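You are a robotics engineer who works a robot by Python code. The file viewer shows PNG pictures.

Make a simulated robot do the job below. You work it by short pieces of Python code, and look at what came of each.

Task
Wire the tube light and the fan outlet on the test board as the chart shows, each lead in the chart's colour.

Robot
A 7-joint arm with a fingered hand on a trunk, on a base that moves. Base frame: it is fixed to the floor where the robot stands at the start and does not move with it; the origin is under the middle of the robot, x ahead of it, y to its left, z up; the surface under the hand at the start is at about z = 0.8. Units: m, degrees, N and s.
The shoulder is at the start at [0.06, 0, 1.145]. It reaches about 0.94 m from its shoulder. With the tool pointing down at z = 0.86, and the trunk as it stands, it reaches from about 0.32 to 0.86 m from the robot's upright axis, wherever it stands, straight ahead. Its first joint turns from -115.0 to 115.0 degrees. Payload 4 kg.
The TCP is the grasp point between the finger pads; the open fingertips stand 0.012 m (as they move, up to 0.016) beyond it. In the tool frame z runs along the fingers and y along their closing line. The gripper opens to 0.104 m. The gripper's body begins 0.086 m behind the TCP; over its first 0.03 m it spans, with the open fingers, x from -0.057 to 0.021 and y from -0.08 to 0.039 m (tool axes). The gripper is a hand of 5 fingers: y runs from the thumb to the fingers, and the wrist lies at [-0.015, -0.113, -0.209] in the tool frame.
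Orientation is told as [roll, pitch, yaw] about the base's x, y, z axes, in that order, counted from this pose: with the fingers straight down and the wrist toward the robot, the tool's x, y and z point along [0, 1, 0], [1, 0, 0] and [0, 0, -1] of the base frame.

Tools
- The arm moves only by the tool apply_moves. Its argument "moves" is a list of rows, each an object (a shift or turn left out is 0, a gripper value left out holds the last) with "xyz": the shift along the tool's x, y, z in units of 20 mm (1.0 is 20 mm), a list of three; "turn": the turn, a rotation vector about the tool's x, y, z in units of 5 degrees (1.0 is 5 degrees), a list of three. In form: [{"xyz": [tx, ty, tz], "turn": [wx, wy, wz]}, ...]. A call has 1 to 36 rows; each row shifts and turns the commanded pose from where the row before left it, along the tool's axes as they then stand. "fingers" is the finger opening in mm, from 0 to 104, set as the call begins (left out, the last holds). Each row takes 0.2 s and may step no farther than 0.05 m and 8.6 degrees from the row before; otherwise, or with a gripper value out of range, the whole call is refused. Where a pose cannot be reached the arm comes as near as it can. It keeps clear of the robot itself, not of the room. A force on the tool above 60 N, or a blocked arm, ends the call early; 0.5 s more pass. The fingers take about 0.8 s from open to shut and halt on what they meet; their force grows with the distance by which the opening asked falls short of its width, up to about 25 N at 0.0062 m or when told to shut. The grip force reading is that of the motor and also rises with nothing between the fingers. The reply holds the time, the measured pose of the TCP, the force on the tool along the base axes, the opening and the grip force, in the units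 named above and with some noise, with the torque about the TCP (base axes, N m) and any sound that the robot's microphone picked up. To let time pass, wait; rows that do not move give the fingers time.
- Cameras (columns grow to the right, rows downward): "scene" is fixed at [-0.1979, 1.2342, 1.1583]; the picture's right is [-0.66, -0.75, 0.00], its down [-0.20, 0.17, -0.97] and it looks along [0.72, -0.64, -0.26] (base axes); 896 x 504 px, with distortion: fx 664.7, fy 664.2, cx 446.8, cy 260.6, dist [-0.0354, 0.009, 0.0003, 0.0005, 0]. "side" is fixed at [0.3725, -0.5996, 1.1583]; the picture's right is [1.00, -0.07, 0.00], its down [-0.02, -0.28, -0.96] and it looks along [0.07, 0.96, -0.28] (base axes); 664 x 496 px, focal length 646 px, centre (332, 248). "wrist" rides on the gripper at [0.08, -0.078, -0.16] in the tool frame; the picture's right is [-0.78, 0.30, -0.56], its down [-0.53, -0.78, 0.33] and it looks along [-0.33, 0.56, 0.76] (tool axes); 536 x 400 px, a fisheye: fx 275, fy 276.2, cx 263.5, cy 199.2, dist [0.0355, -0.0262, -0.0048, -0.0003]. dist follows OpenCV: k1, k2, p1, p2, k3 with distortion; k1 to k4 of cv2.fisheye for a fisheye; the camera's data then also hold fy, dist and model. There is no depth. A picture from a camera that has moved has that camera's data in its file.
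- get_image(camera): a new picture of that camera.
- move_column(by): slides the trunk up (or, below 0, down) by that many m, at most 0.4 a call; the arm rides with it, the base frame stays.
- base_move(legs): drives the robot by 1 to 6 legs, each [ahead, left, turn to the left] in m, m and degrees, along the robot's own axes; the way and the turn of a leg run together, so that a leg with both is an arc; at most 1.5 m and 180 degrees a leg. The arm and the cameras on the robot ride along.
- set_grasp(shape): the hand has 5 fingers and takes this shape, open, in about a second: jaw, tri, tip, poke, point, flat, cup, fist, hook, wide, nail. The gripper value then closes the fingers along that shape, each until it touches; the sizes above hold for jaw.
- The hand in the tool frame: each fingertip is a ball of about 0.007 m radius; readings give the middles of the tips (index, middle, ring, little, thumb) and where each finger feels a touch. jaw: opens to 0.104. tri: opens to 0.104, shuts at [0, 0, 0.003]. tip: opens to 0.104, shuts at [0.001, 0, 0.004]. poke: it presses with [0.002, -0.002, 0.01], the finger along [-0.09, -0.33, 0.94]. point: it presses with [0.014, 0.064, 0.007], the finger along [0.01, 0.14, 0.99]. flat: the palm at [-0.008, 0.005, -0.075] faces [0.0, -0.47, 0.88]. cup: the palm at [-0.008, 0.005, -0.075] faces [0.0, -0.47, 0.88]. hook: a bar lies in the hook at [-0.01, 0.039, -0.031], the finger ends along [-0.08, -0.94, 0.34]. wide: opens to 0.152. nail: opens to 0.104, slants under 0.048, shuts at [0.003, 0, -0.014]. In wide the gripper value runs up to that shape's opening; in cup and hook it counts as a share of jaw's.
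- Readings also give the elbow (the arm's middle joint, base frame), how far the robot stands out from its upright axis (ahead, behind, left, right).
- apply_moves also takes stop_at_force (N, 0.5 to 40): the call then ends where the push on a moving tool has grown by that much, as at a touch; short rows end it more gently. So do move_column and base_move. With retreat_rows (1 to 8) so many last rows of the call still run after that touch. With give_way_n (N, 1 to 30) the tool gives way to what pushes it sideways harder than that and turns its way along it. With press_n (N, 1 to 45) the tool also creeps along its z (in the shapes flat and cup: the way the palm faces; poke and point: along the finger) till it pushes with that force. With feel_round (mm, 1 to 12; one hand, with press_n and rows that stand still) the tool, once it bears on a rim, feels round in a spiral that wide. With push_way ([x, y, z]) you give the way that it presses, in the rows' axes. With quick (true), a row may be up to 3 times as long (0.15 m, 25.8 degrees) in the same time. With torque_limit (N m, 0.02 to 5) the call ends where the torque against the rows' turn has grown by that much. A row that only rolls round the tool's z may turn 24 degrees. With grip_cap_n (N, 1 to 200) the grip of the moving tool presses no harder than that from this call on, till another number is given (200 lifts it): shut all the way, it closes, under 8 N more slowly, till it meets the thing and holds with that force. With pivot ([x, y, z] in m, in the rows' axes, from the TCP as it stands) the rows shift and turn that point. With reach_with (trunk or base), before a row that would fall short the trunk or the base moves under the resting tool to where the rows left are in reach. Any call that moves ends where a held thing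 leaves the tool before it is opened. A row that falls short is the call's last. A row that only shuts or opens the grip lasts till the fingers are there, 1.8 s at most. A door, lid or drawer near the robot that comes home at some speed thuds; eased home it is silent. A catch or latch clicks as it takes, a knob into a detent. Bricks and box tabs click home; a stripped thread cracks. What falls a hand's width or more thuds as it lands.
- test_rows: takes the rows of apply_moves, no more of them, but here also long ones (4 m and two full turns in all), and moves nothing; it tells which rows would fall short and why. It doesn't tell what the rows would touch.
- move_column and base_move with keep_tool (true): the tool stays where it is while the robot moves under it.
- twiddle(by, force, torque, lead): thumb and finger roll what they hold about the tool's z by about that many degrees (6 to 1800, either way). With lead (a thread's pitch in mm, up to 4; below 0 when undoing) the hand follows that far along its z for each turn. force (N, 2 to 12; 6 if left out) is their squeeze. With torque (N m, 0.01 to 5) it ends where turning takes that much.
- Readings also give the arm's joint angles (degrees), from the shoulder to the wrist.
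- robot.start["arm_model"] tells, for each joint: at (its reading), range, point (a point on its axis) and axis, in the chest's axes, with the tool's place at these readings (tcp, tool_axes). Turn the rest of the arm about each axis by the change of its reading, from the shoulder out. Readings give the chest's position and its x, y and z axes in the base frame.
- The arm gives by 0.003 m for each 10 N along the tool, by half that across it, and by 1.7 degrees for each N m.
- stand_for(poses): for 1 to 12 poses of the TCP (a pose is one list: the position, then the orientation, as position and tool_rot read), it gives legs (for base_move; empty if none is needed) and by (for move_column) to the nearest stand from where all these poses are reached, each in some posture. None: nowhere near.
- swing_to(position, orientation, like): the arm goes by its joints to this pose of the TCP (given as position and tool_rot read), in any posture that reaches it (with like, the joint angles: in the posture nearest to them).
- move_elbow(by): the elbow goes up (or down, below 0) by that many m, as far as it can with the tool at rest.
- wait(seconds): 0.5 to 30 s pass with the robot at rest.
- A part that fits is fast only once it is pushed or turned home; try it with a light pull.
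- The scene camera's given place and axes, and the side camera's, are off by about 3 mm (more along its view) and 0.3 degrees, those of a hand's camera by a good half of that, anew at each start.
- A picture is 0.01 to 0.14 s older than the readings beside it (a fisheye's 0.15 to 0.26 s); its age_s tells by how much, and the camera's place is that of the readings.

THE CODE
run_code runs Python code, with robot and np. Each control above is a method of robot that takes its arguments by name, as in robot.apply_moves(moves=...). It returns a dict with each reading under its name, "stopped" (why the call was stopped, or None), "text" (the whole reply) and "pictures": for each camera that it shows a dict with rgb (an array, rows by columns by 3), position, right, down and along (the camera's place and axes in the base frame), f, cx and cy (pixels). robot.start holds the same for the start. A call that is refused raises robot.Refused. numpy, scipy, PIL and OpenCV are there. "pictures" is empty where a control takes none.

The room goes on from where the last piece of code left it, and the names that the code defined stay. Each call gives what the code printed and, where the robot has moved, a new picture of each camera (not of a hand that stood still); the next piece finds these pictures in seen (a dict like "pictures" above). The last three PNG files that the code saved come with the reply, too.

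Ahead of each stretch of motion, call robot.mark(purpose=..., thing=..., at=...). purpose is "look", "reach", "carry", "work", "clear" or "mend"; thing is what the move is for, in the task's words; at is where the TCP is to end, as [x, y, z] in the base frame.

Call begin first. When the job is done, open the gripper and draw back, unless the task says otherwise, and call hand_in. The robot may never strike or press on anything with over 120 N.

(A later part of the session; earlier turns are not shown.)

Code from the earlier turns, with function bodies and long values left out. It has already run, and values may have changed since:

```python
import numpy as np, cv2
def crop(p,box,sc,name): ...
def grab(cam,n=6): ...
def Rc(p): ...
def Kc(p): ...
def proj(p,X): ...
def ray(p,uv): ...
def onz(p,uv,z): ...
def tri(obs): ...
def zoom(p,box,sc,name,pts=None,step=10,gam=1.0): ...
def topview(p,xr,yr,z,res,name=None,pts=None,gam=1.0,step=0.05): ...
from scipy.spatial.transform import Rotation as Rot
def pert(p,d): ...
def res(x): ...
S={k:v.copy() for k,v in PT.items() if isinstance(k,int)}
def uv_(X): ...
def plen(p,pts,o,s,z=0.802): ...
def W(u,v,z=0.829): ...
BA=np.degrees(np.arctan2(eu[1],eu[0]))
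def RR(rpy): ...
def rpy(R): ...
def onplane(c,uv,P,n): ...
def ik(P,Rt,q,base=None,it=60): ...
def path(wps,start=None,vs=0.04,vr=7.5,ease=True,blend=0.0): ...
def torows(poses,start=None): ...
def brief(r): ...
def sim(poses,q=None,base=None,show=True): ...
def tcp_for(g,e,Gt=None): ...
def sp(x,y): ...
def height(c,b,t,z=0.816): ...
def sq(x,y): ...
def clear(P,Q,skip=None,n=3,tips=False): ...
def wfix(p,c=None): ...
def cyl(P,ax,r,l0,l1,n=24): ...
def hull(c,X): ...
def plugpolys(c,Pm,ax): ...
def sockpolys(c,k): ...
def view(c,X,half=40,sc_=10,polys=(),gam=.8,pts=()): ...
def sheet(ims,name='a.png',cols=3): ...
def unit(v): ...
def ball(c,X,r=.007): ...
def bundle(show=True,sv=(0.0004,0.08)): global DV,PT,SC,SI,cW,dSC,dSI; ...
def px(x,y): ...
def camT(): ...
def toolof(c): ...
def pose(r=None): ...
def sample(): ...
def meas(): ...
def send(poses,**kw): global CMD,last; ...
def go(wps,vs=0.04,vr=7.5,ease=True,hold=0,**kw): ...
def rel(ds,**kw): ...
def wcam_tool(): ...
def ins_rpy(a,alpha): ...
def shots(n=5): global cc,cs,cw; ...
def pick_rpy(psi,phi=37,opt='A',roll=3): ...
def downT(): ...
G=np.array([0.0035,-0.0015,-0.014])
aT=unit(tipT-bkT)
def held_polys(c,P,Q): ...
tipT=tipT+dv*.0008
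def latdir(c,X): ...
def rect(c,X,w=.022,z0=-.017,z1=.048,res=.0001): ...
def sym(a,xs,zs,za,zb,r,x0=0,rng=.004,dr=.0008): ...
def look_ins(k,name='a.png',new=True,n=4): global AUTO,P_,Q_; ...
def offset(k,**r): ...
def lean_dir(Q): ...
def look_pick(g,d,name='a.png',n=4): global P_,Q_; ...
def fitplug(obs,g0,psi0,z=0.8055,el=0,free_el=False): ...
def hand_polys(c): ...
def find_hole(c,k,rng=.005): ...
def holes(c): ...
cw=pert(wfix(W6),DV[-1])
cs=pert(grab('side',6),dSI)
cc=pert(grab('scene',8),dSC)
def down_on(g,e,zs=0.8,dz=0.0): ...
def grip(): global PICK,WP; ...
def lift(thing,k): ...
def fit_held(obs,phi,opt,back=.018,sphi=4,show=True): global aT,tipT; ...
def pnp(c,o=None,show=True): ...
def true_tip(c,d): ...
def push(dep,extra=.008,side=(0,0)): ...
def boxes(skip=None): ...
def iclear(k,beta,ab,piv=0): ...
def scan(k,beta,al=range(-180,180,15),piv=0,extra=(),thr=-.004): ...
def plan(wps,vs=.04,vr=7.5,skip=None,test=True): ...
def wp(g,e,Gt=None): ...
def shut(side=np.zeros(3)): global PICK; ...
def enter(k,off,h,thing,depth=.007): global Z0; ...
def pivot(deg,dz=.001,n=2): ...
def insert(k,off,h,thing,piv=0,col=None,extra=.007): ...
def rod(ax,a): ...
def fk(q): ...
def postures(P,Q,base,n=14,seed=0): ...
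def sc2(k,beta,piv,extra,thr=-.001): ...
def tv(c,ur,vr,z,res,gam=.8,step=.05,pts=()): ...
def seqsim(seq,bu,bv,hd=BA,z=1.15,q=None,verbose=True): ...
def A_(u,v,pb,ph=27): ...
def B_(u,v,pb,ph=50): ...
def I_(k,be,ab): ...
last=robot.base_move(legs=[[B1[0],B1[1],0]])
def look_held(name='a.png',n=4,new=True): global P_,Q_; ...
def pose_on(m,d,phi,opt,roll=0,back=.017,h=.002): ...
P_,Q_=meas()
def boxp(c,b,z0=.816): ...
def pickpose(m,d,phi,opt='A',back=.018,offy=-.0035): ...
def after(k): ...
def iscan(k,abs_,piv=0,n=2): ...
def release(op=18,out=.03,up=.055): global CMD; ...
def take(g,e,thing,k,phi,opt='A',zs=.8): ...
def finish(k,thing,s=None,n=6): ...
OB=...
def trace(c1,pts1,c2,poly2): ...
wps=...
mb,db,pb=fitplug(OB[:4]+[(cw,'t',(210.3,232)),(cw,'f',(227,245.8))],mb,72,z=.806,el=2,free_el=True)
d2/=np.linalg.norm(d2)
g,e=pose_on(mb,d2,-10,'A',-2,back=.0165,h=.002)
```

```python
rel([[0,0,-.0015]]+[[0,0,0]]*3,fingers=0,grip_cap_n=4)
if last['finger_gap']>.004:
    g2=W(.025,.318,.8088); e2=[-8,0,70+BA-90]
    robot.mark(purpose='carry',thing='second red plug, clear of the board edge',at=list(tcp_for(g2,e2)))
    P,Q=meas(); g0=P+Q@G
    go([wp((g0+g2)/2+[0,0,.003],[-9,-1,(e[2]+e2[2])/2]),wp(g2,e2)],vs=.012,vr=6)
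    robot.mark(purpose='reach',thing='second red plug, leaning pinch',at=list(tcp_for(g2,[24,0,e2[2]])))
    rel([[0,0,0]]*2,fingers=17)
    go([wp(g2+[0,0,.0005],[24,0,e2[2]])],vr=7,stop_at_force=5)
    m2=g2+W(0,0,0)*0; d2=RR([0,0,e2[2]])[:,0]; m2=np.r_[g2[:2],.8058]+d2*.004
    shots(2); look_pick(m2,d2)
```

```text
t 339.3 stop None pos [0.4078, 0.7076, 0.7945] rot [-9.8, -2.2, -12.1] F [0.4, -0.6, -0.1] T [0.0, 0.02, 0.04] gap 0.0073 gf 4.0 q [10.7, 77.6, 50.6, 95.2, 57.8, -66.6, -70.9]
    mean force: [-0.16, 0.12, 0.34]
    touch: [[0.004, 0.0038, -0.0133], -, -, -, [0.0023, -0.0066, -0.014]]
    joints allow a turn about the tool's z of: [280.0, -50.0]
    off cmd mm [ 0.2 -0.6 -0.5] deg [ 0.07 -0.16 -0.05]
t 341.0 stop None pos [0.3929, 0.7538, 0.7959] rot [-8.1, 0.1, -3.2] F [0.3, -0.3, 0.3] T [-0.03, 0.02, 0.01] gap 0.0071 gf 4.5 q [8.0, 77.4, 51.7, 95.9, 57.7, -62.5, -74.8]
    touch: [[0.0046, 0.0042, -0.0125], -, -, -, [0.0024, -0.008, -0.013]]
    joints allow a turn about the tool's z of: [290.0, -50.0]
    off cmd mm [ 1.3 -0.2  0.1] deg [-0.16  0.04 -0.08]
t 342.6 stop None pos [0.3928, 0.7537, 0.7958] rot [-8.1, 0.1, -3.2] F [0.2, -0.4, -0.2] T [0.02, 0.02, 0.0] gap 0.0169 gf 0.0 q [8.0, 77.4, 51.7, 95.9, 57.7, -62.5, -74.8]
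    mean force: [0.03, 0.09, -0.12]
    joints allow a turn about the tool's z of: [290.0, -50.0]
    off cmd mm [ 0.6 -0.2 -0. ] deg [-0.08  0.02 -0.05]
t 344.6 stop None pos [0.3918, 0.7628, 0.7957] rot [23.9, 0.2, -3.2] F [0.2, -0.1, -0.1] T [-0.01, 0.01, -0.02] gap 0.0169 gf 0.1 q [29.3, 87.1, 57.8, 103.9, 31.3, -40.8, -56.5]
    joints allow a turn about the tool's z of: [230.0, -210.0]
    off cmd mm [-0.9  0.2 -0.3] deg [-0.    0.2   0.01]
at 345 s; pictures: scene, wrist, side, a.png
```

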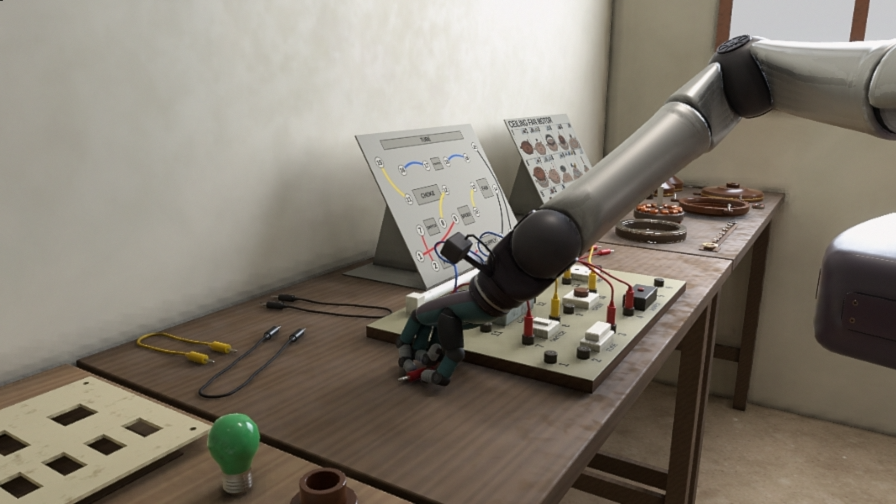

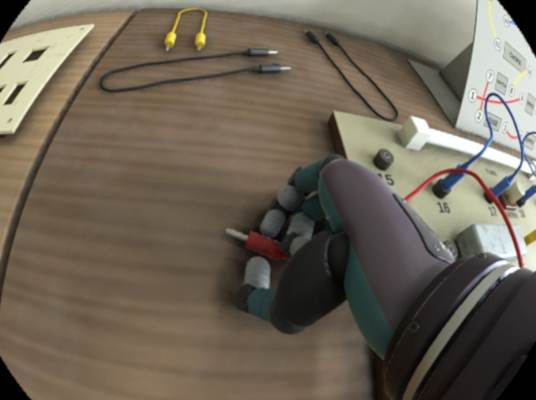

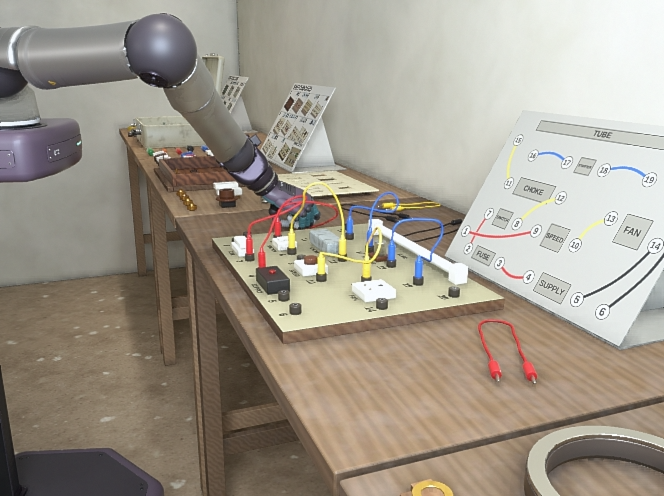

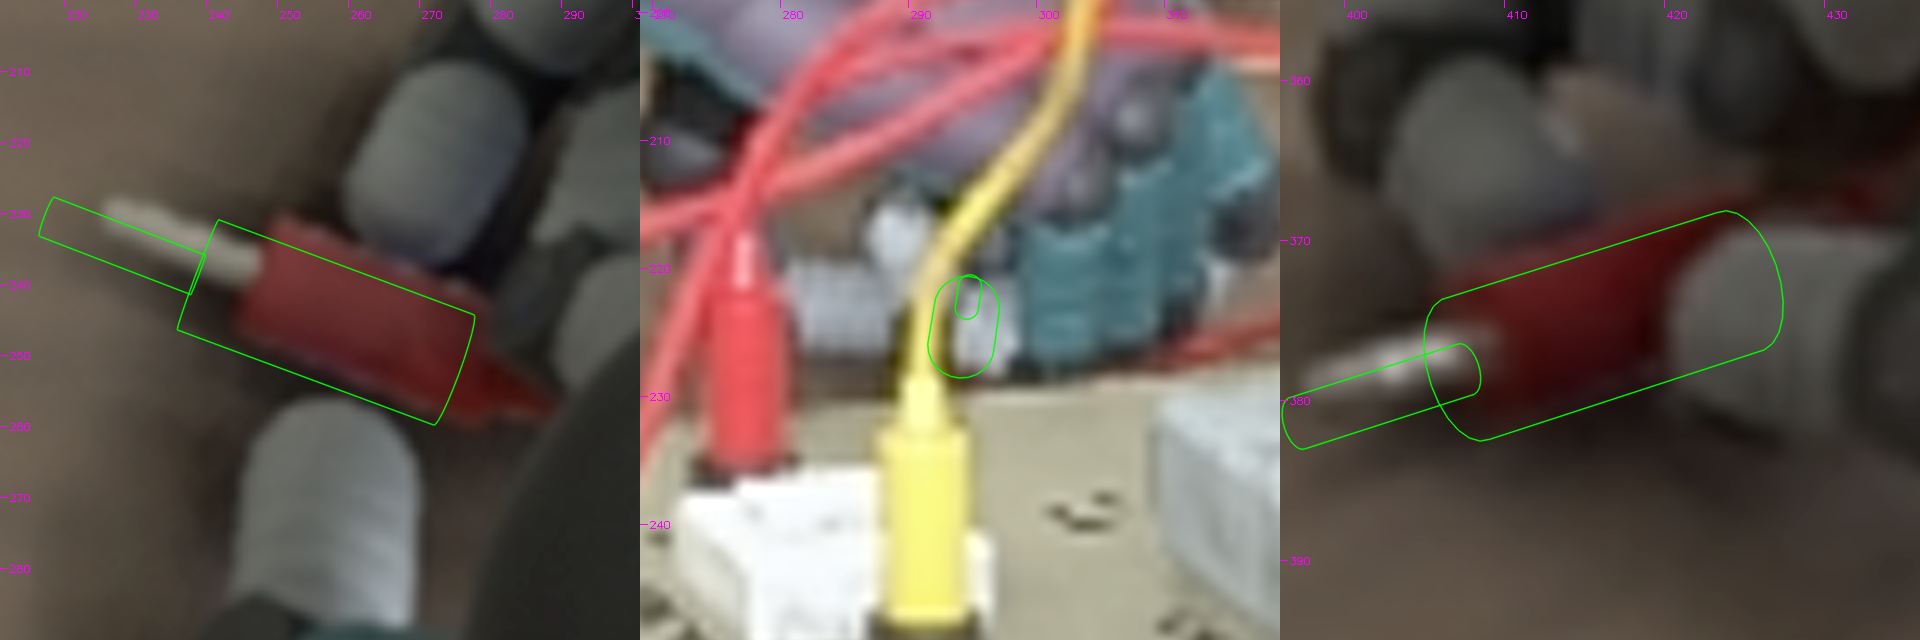

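```python
m2,d2,p2=fitplug([(cw,'t',(225.5,229.5)),(cw,'f',(247,238)),(cw,'b',(279.5,251))],m2,87,z=.8058)
g,e=pickpose(m2,d2,24,back=.0185,offy=-.0003); print((g-P_-Q_@G)*1000,e,clear(tcp_for(g,e),RR(e),None,2))
g[2]=.809
go([wp(g,e)],vs=.004,vr=4)
grip()
if last['finger_gap']>.004:
    lift('second red plug to socket 2',2)
    fit_held([('w','f',(237.5,241.8)),('w','b',(273,252.5))],24,'A',back=.018,sphi=1,show=False)
    shots(1); look_held()
```

```text
mid [0.3926 0.7599 0.8057] [0.0271 0.317 ] psi 85.5 el -0.0 res [-0.6 -0.4 -1.1 -0.4  1.8  0.6 -0.2 -0. ]
[ 2.3003 -5.8184 -0.4792] [24, 0, np.float64(-4.456464375800863)] [(0.0004, 'litPIP', 'board'), (0.0016, 'ttip', 'table')]
t 346.2 stop None pos [0.3927, 0.7577, 0.7954] rot [24.4, 0.1, -4.3] F [-0.5, -0.4, 0.9] T [-0.04, 0.0, 0.02] gap 0.0169 gf 0.1 q [30.2, 87.4, 57.9, 104.2, 30.3, -41.3, -55.6]
    joints allow a turn about the tool's z of: [220.0, -210.0]
    off cmd mm [-0.7  0.3  0.1] deg [ 0.4  -0.03  0.18]
t 347.3 stop None pos [0.3935, 0.7563, 0.7948] rot [24.5, -0.1, -4.3] F [1.2, -0.2, 3.6] T [-0.03, -0.03, -0.01] gap 0.0169 gf 0.1 q [30.3, 87.7, 57.8, 104.0, 29.8, -41.2, -55.5]
    mean force: [-0.12, -0.07, 0.86]
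    touch: [[-0.0034, 0.0192, -0.0086], [-0.0096, 0.0032, -0.023], -, -, [-0.0019, -0.0188, -0.0086]]
    joints allow a turn about the tool's z of: [220.0, -210.0]
t 348.7 stop None pos [0.3934, 0.7563, 0.7943] rot [24.4, 0.0, -4.2] F [-0.1, -0.6, 2.9] T [-0.02, 0.02, 0.01] gap 0.0072 gf 3.8 q [30.2, 87.7, 57.7, 104.0, 29.9, -41.1, -55.4]
    mean force: [0.29, -0.21, 2.29]
    touch: [[0.0014, 0.006, -0.0144], -, -, -, [0.0013, -0.0088, -0.013]]
    joints allow a turn about the tool's z of: [220.0, -210.0]
G at pick [0.3912 0.7542 0.8084] [0.0037, 0.009, -0.0134] [0.0029, -0.0132, -0.0152]
t 349.9 stop None pos [0.3927, 0.7569, 0.8114] rot [24.4, 0.0, -4.2] F [0.1, -1.3, 0.9] T [-0.02, -0.01, -0.03] gap 0.0068 gf 3.0 q [30.2, 84.9, 58.5, 105.5, 32.5, -41.1, -55.6]
    touch: [[0.0031, 0.0053, -0.016], -, -, -, [0.0025, -0.0077, -0.016]]
    joints allow a turn about the tool's z of: [240.0, -210.0]
    off cmd mm [-0.3  0.1 -2.3] deg [-0.01 -0.01 -0.08]
t 351.1 stop None pos [0.3923, 0.7568, 0.8268] rot [24.4, 0.0, -4.2] F [-0.2, 0.8, 0.1] T [0.01, 0.03, 0.0] gap 0.0061 gf 8.0 q [30.4, 82.2, 59.1, 106.7, 35.0, -40.8, -55.9]
    touch: [[0.003, 0.0047, -0.0158], -, -, -, [0.0032, -0.0073, -0.0156]]
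    joints allow a turn about the tool's z of: [330.0, -210.0]
    off cmd mm [-0.4 -0.2 -1.3] deg [ 0.04 -0.01 -0.  ]
at 351 s; pictures: scene, wrist, side, a.png
```

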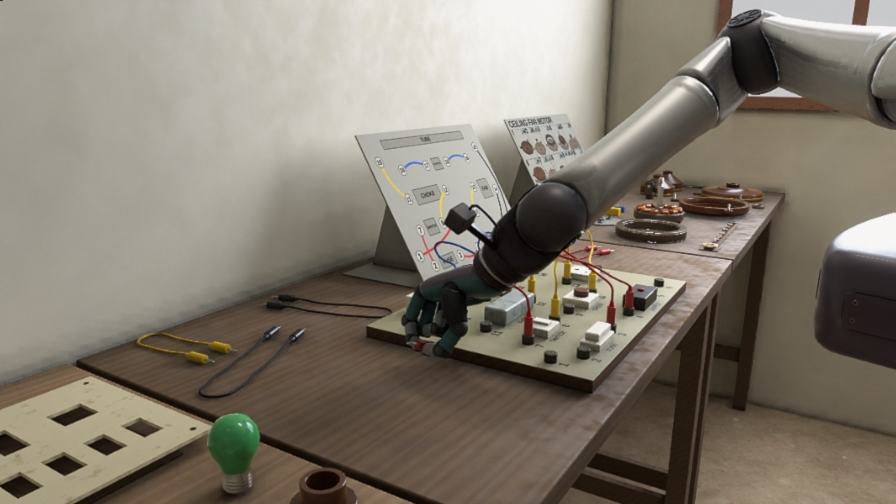

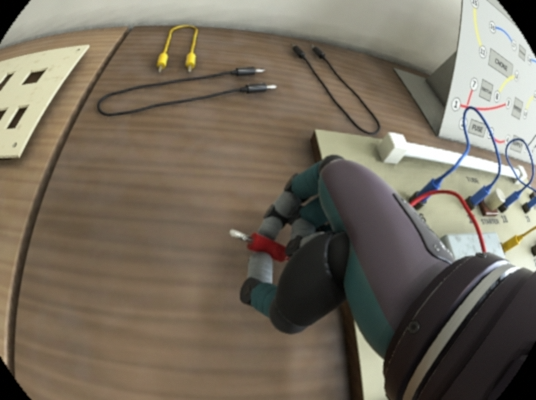

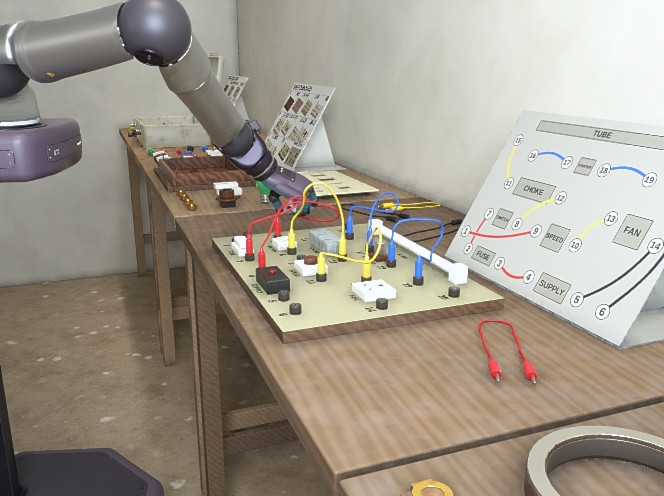

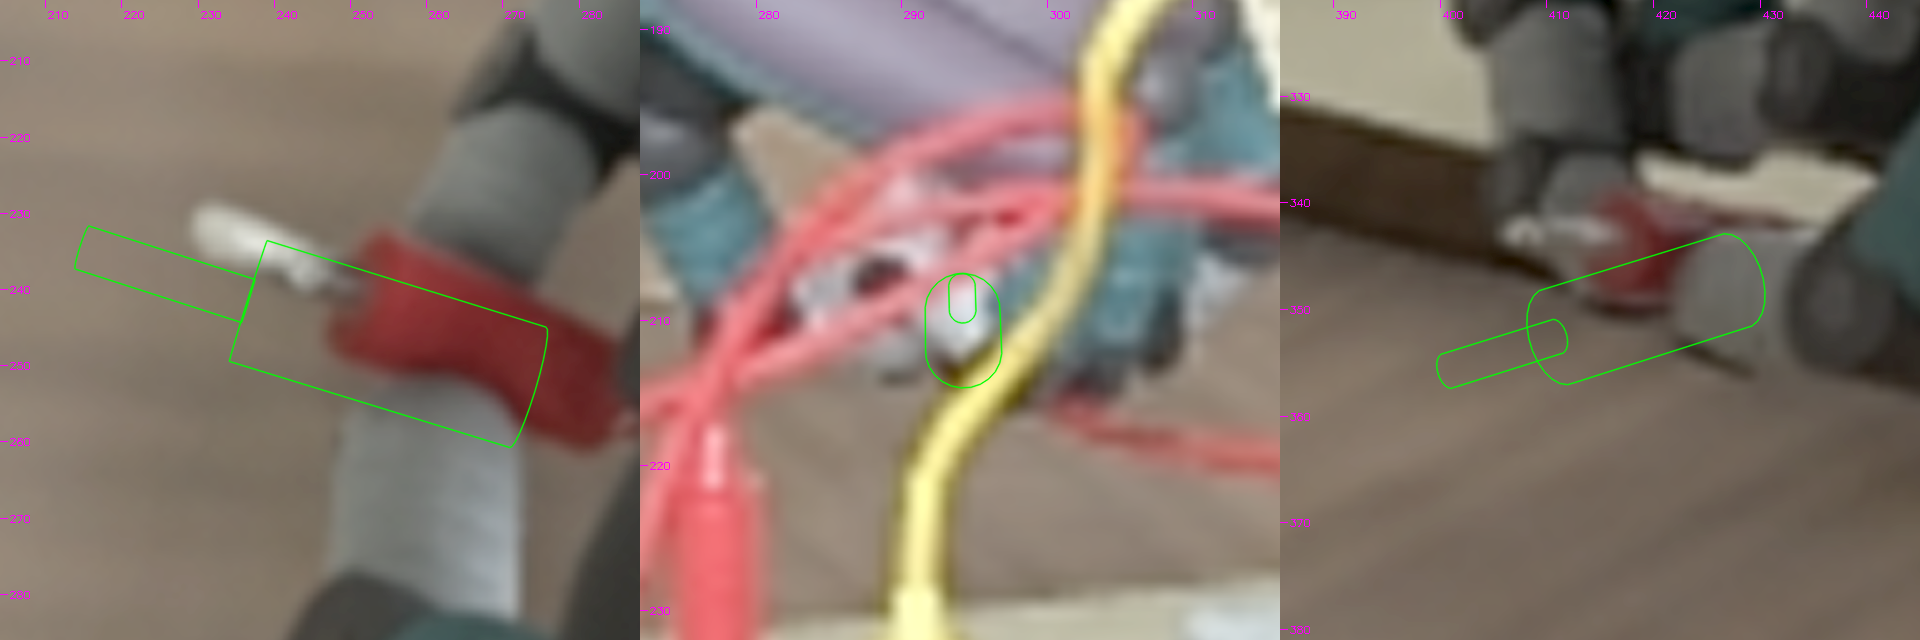

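```python
g2=W(.022,.338,.8092); e2=[22,0,70+BA-90]
robot.mark(purpose='mend',thing='second red plug, badly pinched',at=list(tcp_for(g2,e2)))
go([wp(g2+[0,0,.012],e2),wp(g2,e2)],vs=.009,vr=5,fingers=0,grip_cap_n=4,stop_at_force=5)
rel([[0,0,0]]*2,fingers=25)
d2=RR([0,0,e2[2]])[:,0]; m2=np.r_[g2[:2],.8058]-d2*.003
shots(2); look_pick(m2,d2); print(last['text'].split('\njoint angles')[0].split('shape')[1])
```

```text
t 353.5 stop None pos [0.3822, 0.7815, 0.7944] rot [21.8, -0.2, -3.2] F [0.3, -0.5, -0.8] T [0.0, -0.01, 0.0] gap 0.0058 gf 3.5 q [25.2, 85.9, 57.4, 104.2, 32.6, -44.7, -54.9]
    touch: [[0.0024, 0.0045, -0.0163], -, -, -, [0.0034, -0.0069, -0.0158]]
    joints allow a turn about the tool's z of: [220.0, -210.0]
    off cmd mm [-0.8  0.4 -0.6] deg [-0.22 -0.24 -0.09]
t 354.8 stop None pos [0.3823, 0.7813, 0.7944] rot [21.8, -0.2, -3.4] F [-0.3, -0.3, -0.3] T [0.01, 0.0, 0.03] gap 0.0268 gf 0.0 q [25.2, 85.9, 57.4, 104.2, 32.6, -44.8, -54.9]
    mean force: [0.03, 0.02, -0.13]
    joints allow a turn about the tool's z of: [220.0, -210.0]
    off cmd mm [-0.3 -0.  -0.3] deg [-0.12 -0.12 -0.16]
: nail
fingertips: [[0.003, 0.0201, -0.0145], [-0.0088, -0.0039, -0.048], [-0.0251, -0.0061, -0.0574], [-0.0363, -0.0074, -0.0618], [0.0021, -0.0211, -0.0154]]
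at 355 s; pictures: scene, wrist, side, a.png
```

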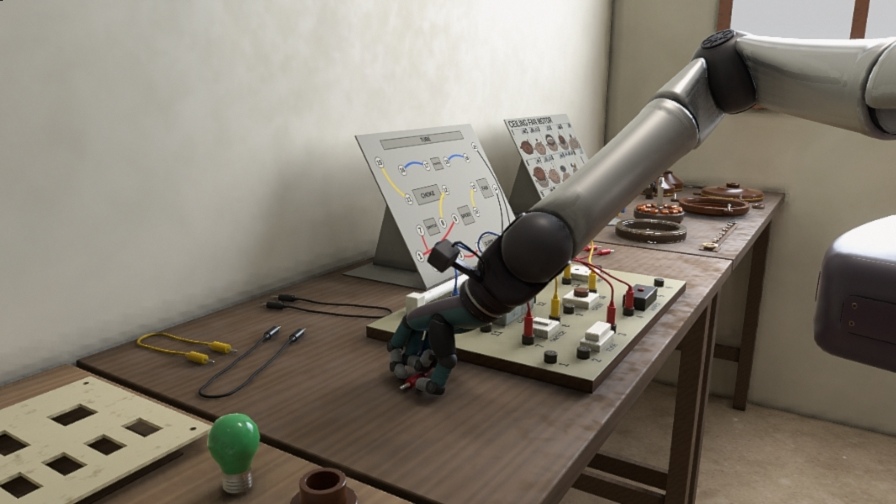

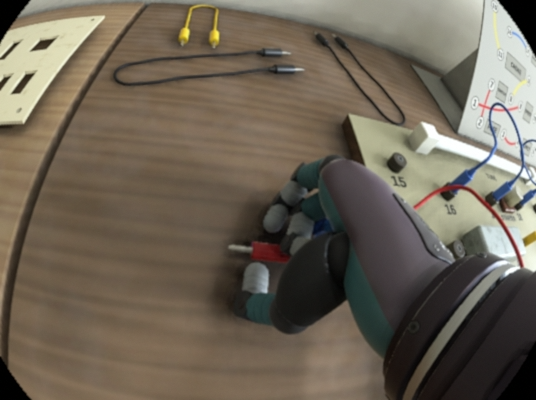

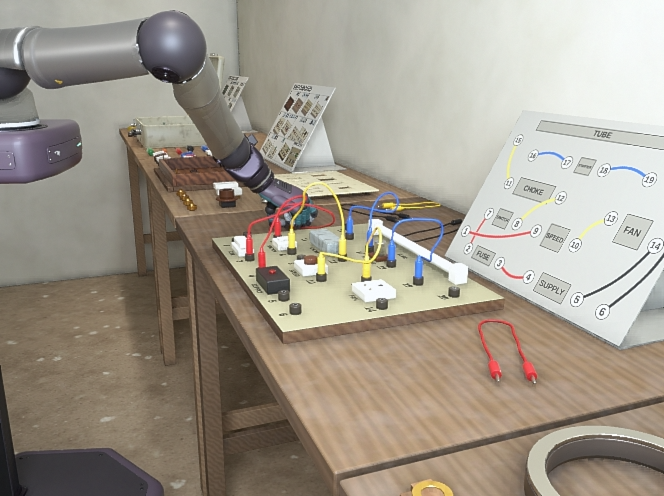

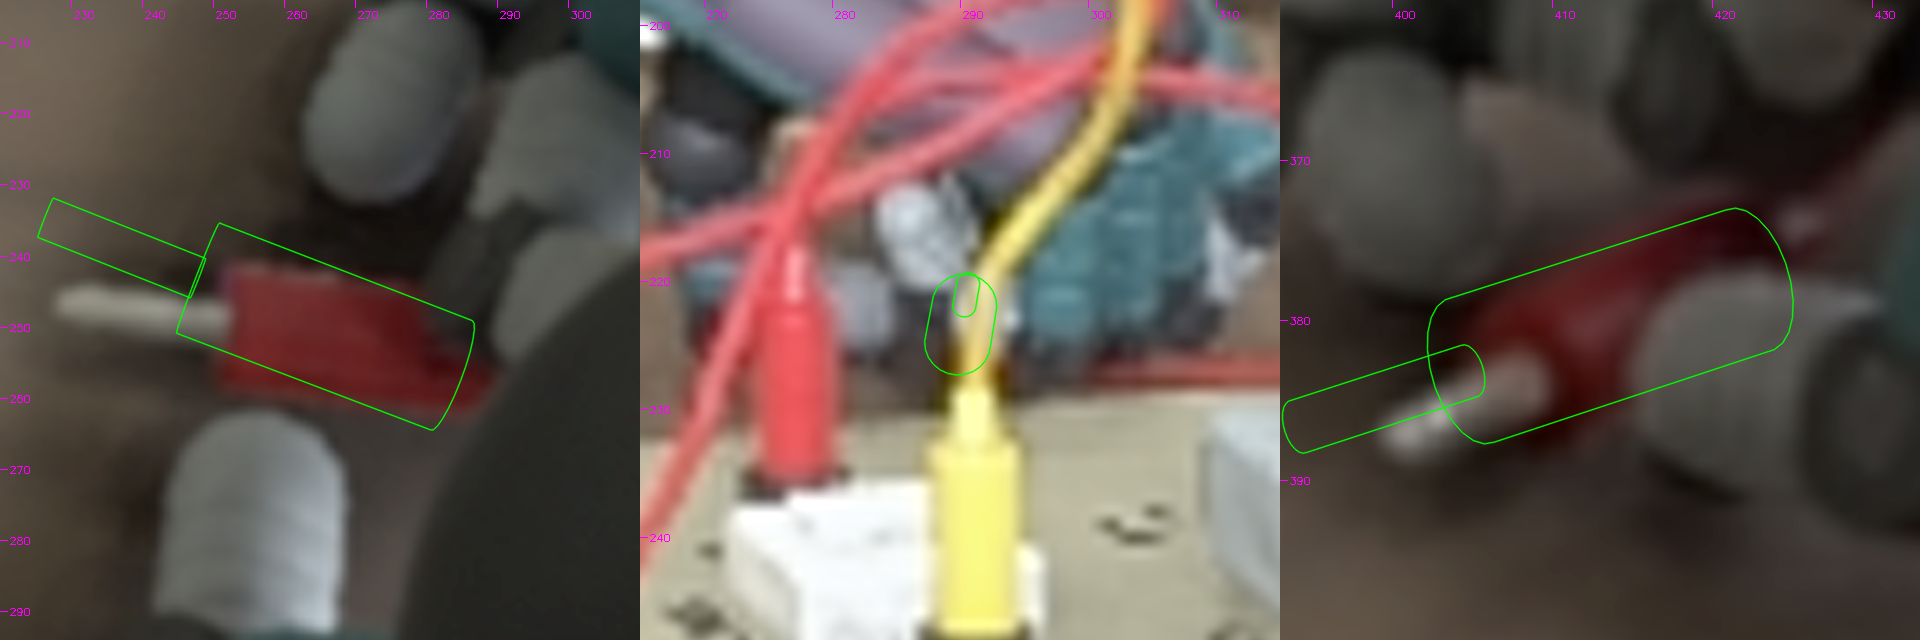

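```python
m2,d2,p2=fitplug([(cw,'t',(228,246.5)),(cw,'f',(251.3,249.5)),(cc,'t',(400,387.5)),(cc,'f',(408.5,383.7))],m2,100,z=.8058,free_el=True)
m2,d2,p2=fitplug([(cw,'t',(228,246.5)),(cw,'f',(251.3,249.5)),(cc,'t',(400,387.5)),(cc,'f',(408.5,383.7))],m2,100,z=.8058)
g,e=pickpose(m2,d2,24,back=.019,offy=0); g0=P_+Q_@G; print((g-g0)*1000,e,clear(tcp_for(g,e),RR(e),None,2))
g[2]=.809
go([wp(g0+[0,0,.012],[16,0,e2[2]+2]),wp(g+[0,0,.014],[16,0,e[2]-1]),wp(g,e)],vs=.008,vr=5,stop_at_force=5,hold=1)
shots(2); look_pick(m2,d2); print(last['text'].split('\njoint angles')[0].split('shape')[1])
```

```text
mid [0.3816 0.7727 0.8046] [0.0202 0.3324] psi 102.3 el -3.2 res [ 0.1 -0.6 -0.5 -0.3  0.6  0.2  0.3 -0.  -0.1 -0.1]
mid [0.3812 0.7726 0.8058] [0.0198 0.3324] psi 101.1 el -0.1 res [-0.1 -0.6 -0.4 -0.3  0.4  0.8  0.5 -0.6 -0.  -0.1]
[  1.4455 -12.0982   0.1995] [24, 0, np.float64(11.112129634053133)] [(0.0017, 'ttip', 'table'), (0.0142, 'litPIP-litMCP0', 'board')]
t 357.3 stop None pos [0.384, 0.7693, 0.7948] rot [23.9, 0.2, 11.2] F [-0.4, 1.0, 1.1] T [-0.01, -0.02, 0.01] gap 0.026 gf 0.1 q [29.6, 84.4, 55.0, 101.1, 35.1, -25.7, -69.1]
    joints allow a turn about the tool's z of: [350.0, -180.0]
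    off cmd mm [ 0.7 -0.2  0.1] deg [-0.14  0.08  0.11]
: nail
fingertips: [[0.003, 0.0201, -0.0145], [-0.0088, -0.0039, -0.048], [-0.0253, -0.0066, -0.0563], [-0.0363, -0.0074, -0.0618], [0.0021, -0.0211, -0.0154]]
at 357 s; pictures: scene, wrist, side, a.png
```

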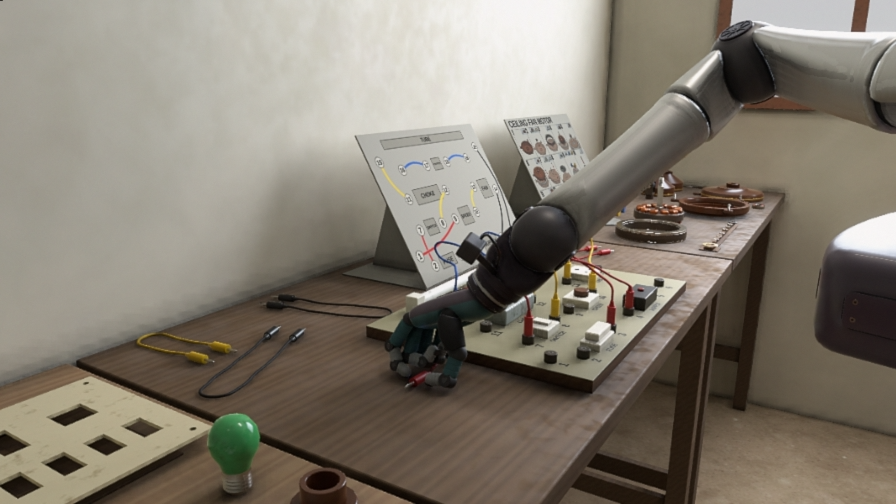

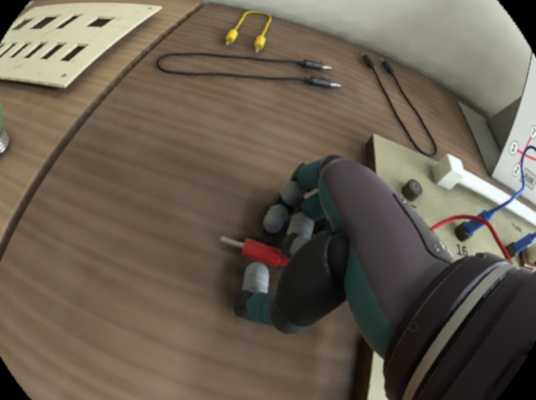

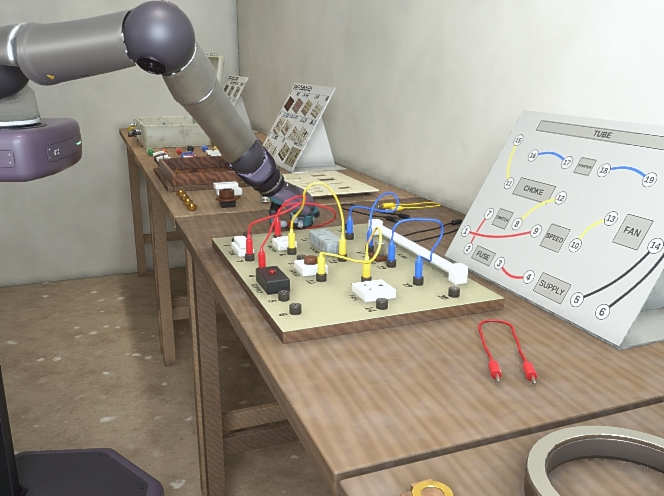

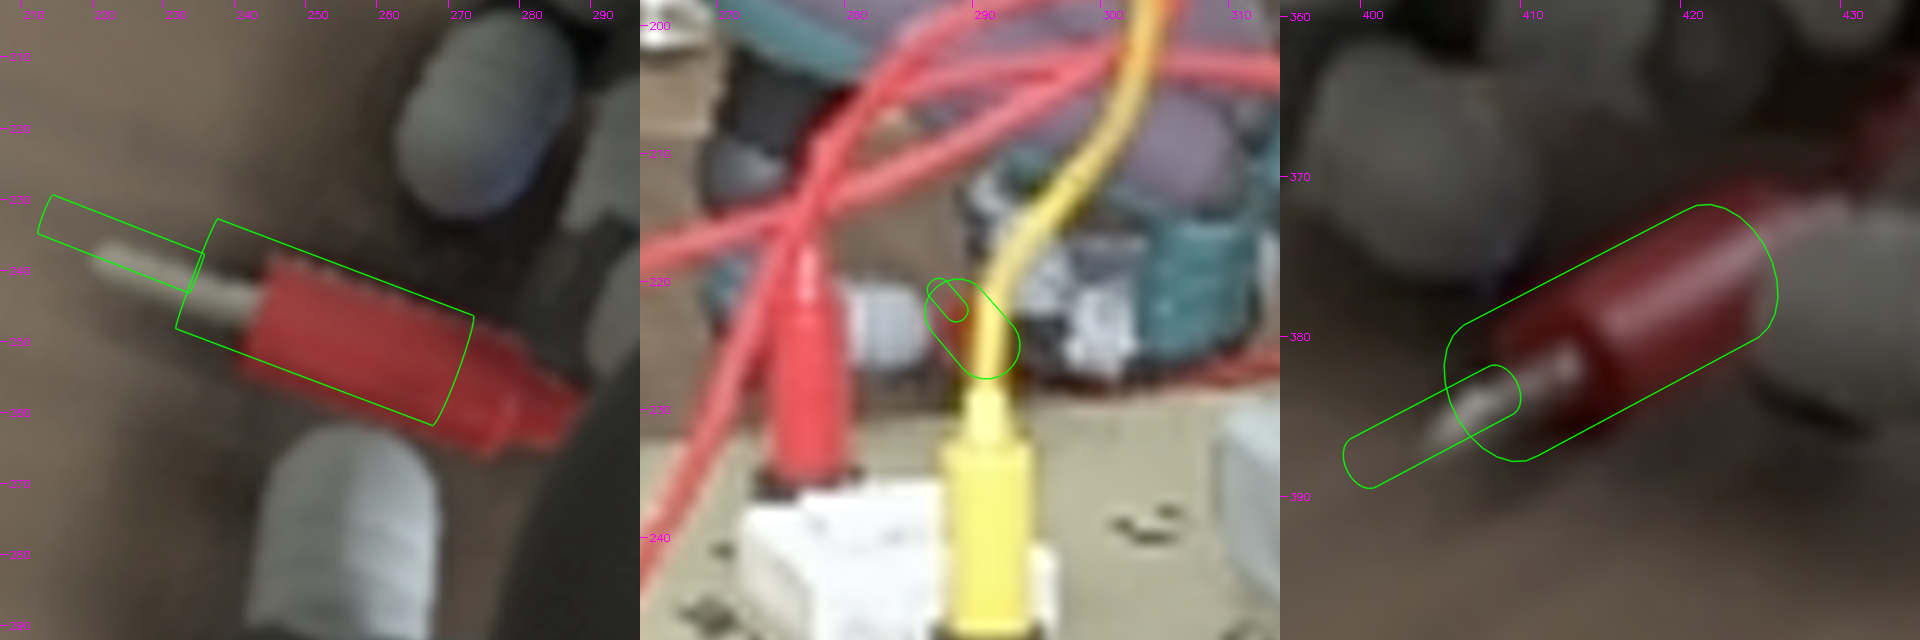

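```python
rel([-d2*.003-RR(e)[:,1]*.001+[0,0,-.0005]])
grip()
if last['finger_gap']>.004:
    lift('second red plug to socket 2',2)
    fit_held([('w','f',(237.5,241.8)),('w','b',(273,252.5))],24,'A',back=.018,sphi=1,show=False)
    shots(1); look_held()
```

```text
t 357.9 stop None pos [0.3845, 0.7668, 0.795] rot [24.0, 0.0, 11.1] F [0.0, 0.2, -0.4] T [-0.02, -0.01, 0.04] gap 0.026 gf 0.1 q [30.0, 84.5, 54.9, 101.2, 34.8, -25.5, -69.0]
    joints allow a turn about the tool's z of: [350.0, -180.0]
    off cmd mm [1.2 0.5 0.1] deg [ 0.04 -0.05 -0.  ]
t 358.8 stop None pos [0.3828, 0.7658, 0.794] rot [24.0, 0.1, 11.1] F [-0.6, -0.2, 3.1] T [-0.01, 0.04, 0.06] gap 0.0261 gf 0.1 q [30.0, 84.6, 54.9, 101.2, 34.6, -25.5, -69.0]
    mean force: [-0.02, 0.03, 1.07]
    touch: [-, -, -, -, [-0.0016, -0.0222, -0.008]]
    joints allow a turn about the tool's z of: [350.0, -180.0]
t 360.6 stop None pos [0.3828, 0.7668, 0.7936] rot [24.0, 0.1, 11.1] F [-0.9, 0.1, 3.3] T [-0.03, 0.01, -0.03] gap 0.0061 gf 5.3 q [30.0, 84.6, 54.9, 101.3, 34.6, -25.5, -69.0]
    mean force: [0.09, -0.17, 3.31]
    touch: [[0.0031, 0.0017, -0.0122], -, -, -, [0.0016, -0.0104, -0.0129]]
    joints allow a turn about the tool's z of: [350.0, -180.0]
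G at pick [0.3813 0.7644 0.8076] [0.0047, 0.0061, -0.0128] [0.0029, -0.0158, -0.0145]
t 362.0 stop None pos [0.3837, 0.7656, 0.8114] rot [24.0, 0.1, 11.1] F [0.7, -0.1, 0.2] T [0.03, 0.01, -0.02] gap 0.0054 gf 3.0 q [30.0, 81.3, 55.0, 102.8, 37.0, -25.0, -68.5]
    touch: [[0.0033, 0.0023, -0.0127], -, -, -, [0.0025, -0.0106, -0.0129]]
    joints allow a turn about the tool's z of: [350.0, -190.0]
    off cmd mm [ 0.6 -1.6 -0.7] deg [-0.03 -0.02  0.02]
t 363.0 stop None pos [0.3835, 0.7681, 0.8268] rot [24.0, 0.0, 11.1] F [-0.8, 0.8, -0.1] T [-0.02, 0.02, 0.01] gap 0.0029 gf 8.1 q [29.7, 78.2, 55.1, 103.8, 39.3, -24.3, -68.3]
    touch: [[0.0055, 0.0025, -0.0108], -, -, -, [0.0039, -0.0094, -0.0094]]
    joints allow a turn about the tool's z of: [350.0, -190.0]
    off cmd mm [ 0.8  1.  -1. ] deg [ 0.01 -0.07 -0.01]
at 363 s; pictures: scene, wrist, side, a.png
```

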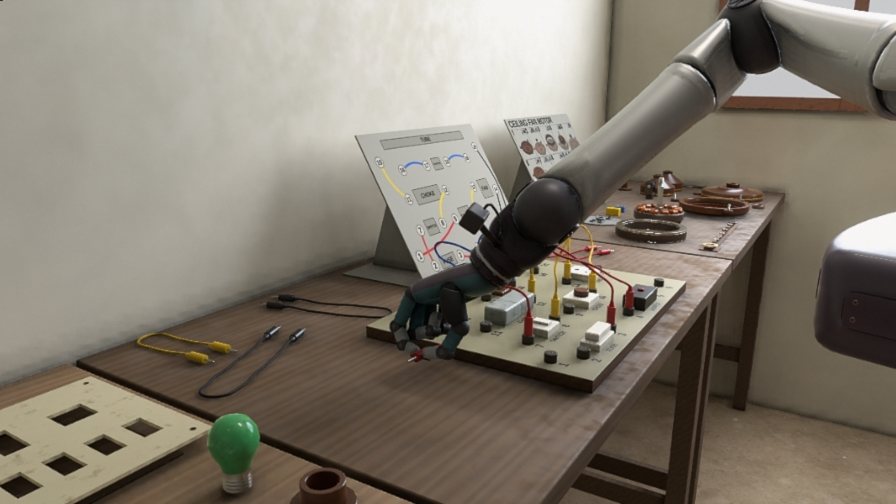

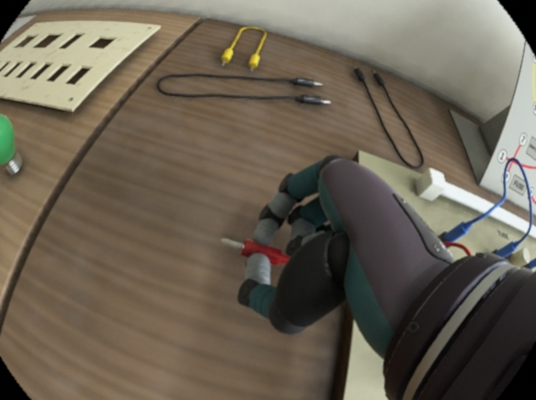

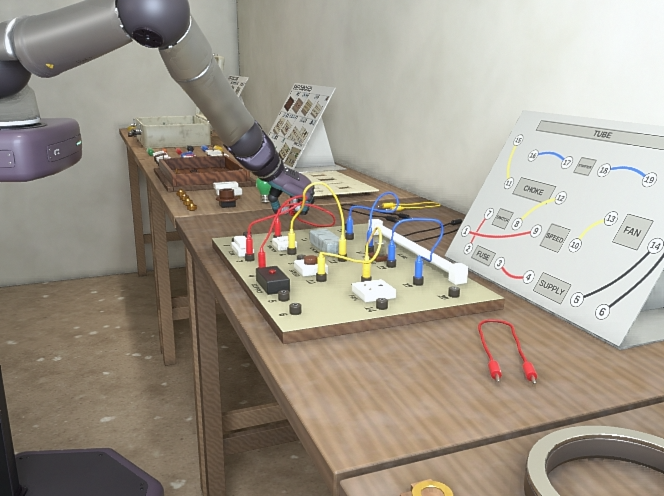

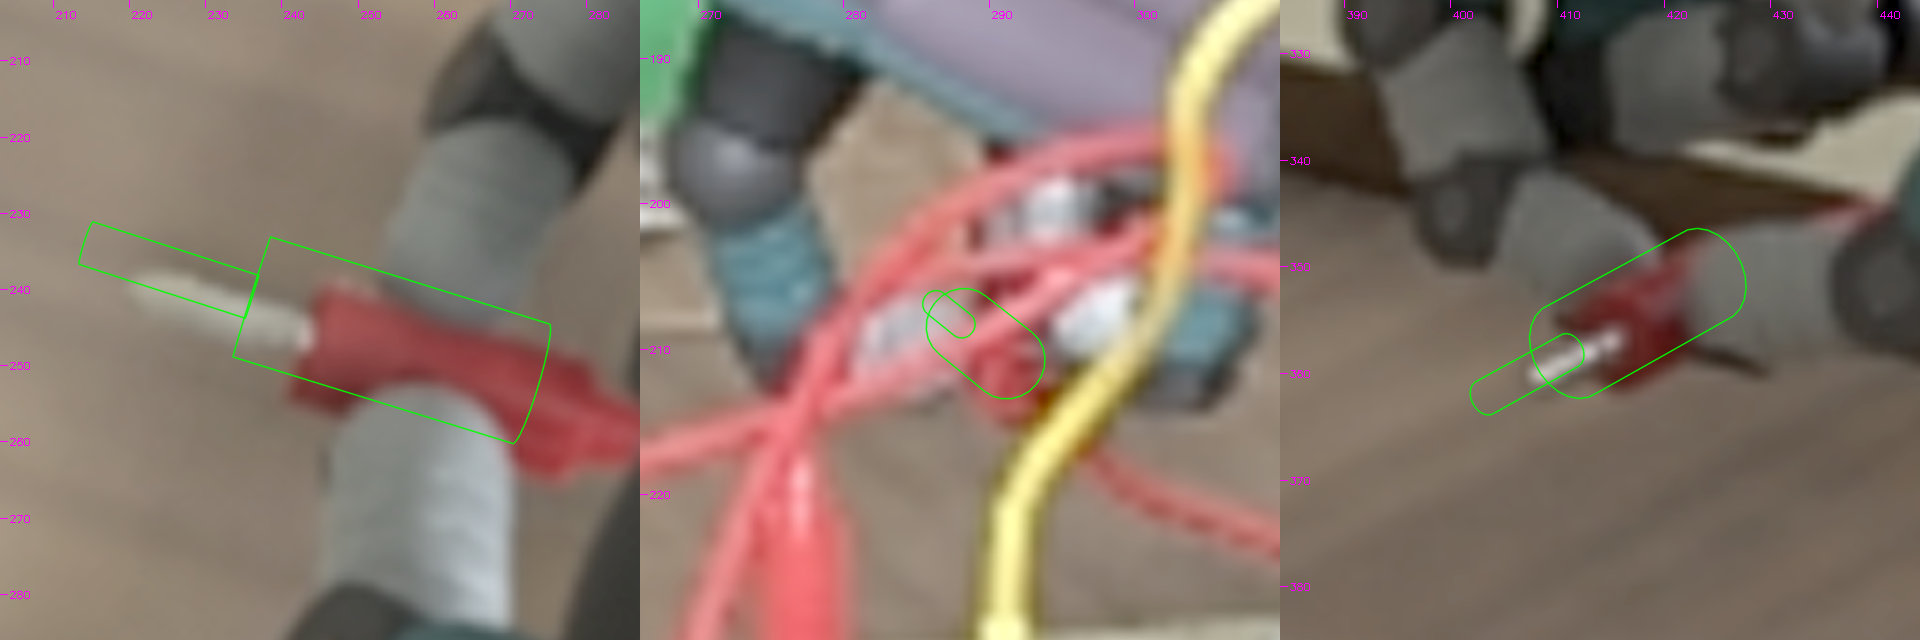

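```python
fit_held([('w','t',(220.5,239.8)),('w','f',(243,246.8)),('w','b',(277.5,257.3)),(cc,'t',(407.3,360.5)),(cc,'f',(415.8,356.7)),(cs,'b',(291.7,212))],20,'A',back=.014,sphi=8)
k=2; iscan(k,(0,10,15,20,30,40)); look_held(new=False)
for ab in (10,20,30):
    eI=ins_rpy(aT,ab+BA); plan([wp(W(-.1,.27,.93),[-40,0,eI[2]]),wp(S[2]+[0,0,.03],eI,tipT),wp(S[2]+[0,0,-.018],eI,tipT)],skip=2)
```

```text
phi 20.9 yaw -5.1 h,y,back,kin mm [ 3.8 -1.8 13.   0.5 -0.9  0. ] res [-0.5 -0.4 -1.2 -0.5  2.1  0.4  0.9 -0.1 -1.4 -0.  -0.8  0.2]
0 [-69.1  -5.1  16.8] [(-0.0013, 'cam', 'table'), (0.0116, 'idxDIP-idxPIP0', 's1')] early [(0.0082, 'cam', 'table')]
10 [-69.1  -5.1  26.8] [(0.0088, 'idxDIP-idxPIP0', 's1'), (0.0119, 'thIP', 'board')] early [(0.0207, 'idxDIP-idxPIP0', 's1')]
15 [-69.1  -5.1  31.8] [(0.0084, 'idxDIP-idxPIP0', 's1'), (0.0119, 'thIP', 'board')] early [(0.0204, 'idxDIP', 's1')]
20 [-69.1  -5.1  36.8] [(0.0084, 'idxDIP-idxPIP0', 's1'), (0.0119, 'thIP', 'board')] early [(0.0193, 'idxDIP', 's1')]
30 [-69.1  -5.1  46.8] [(0.0065, 'idxDIP', 's1'), (0.0119, 'thIP', 'board')] early [(0.0179, 'idxDIP', 's1')]
40 [-69.1  -5.1  56.8] [(0.0058, 'idxDIP', 's1'), (0.0102, 'ttip-thIP0', 'fuse')] early [(0.0175, 'idxDIP', 's1')]
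sim q [ 13.  47.  47. 121.  59. -42. -83.] err 0.0000 margin 31 elbow [0.14 0.5  1.39] wrist [0.19 0.71 1.12]
sim q [ -7.  54.  30. 131.  51. -85. -82.] err 0.0000 margin 21 elbow [0.17 0.59 1.35] wrist [0.11 0.71 1.03]
sim q [ -13.   76.   17.  122.   44. -101.  -73.] err 0.0000 margin 14 elbow [0.22 0.63 1.23] wrist [0.09 0.69 0.91]
16 rows; clearance (0.0093, 'idxDIP-idxPIP0', 's1')
every row is in reach
sim q [ 15.  47.  45. 120.  55. -32. -85.] err 0.0000 margin 32 elbow [0.14 0.49 1.39] wrist [0.21 0.69 1.11]
sim q [ -1.  49.  33. 134.  41. -75. -85.] err 0.0000 margin 18 elbow [0.16 0.56 1.38] wrist [0.1  0.69 1.06]
sim q [  -8.   77.   15.  126.   28. -104.  -76.] err 0.0001 margin 11 elbow [0.23 0.6  1.23] wrist [0.08 0.66 0.91]
17 rows; clearance (0.0089, 'idxDIP-idxPIP0', 's1')
every row is in reach
sim q [ 16.  47.  43. 118.  51. -23. -87.] err 0.0000 margin 34 elbow [0.14 0.48 1.39] wrist [0.23 0.68 1.11]
sim q [  7.  49.  35. 137.  27. -70. -88.] err 0.0001 margin 15 elbow [0.15 0.52 1.38] wrist [0.1  0.66 1.06]
sim q [   1.   79.   15.  129.    9. -107.  -83.] err 0.0000 margin 8 elbow [0.23 0.55 1.21] wrist [0.07 0.62 0.91]
17 rows; clearance (0.007, 'idxDIP', 's1')
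every row is in reach
at 363 s; pictures: scene, wrist, side, a.png
```

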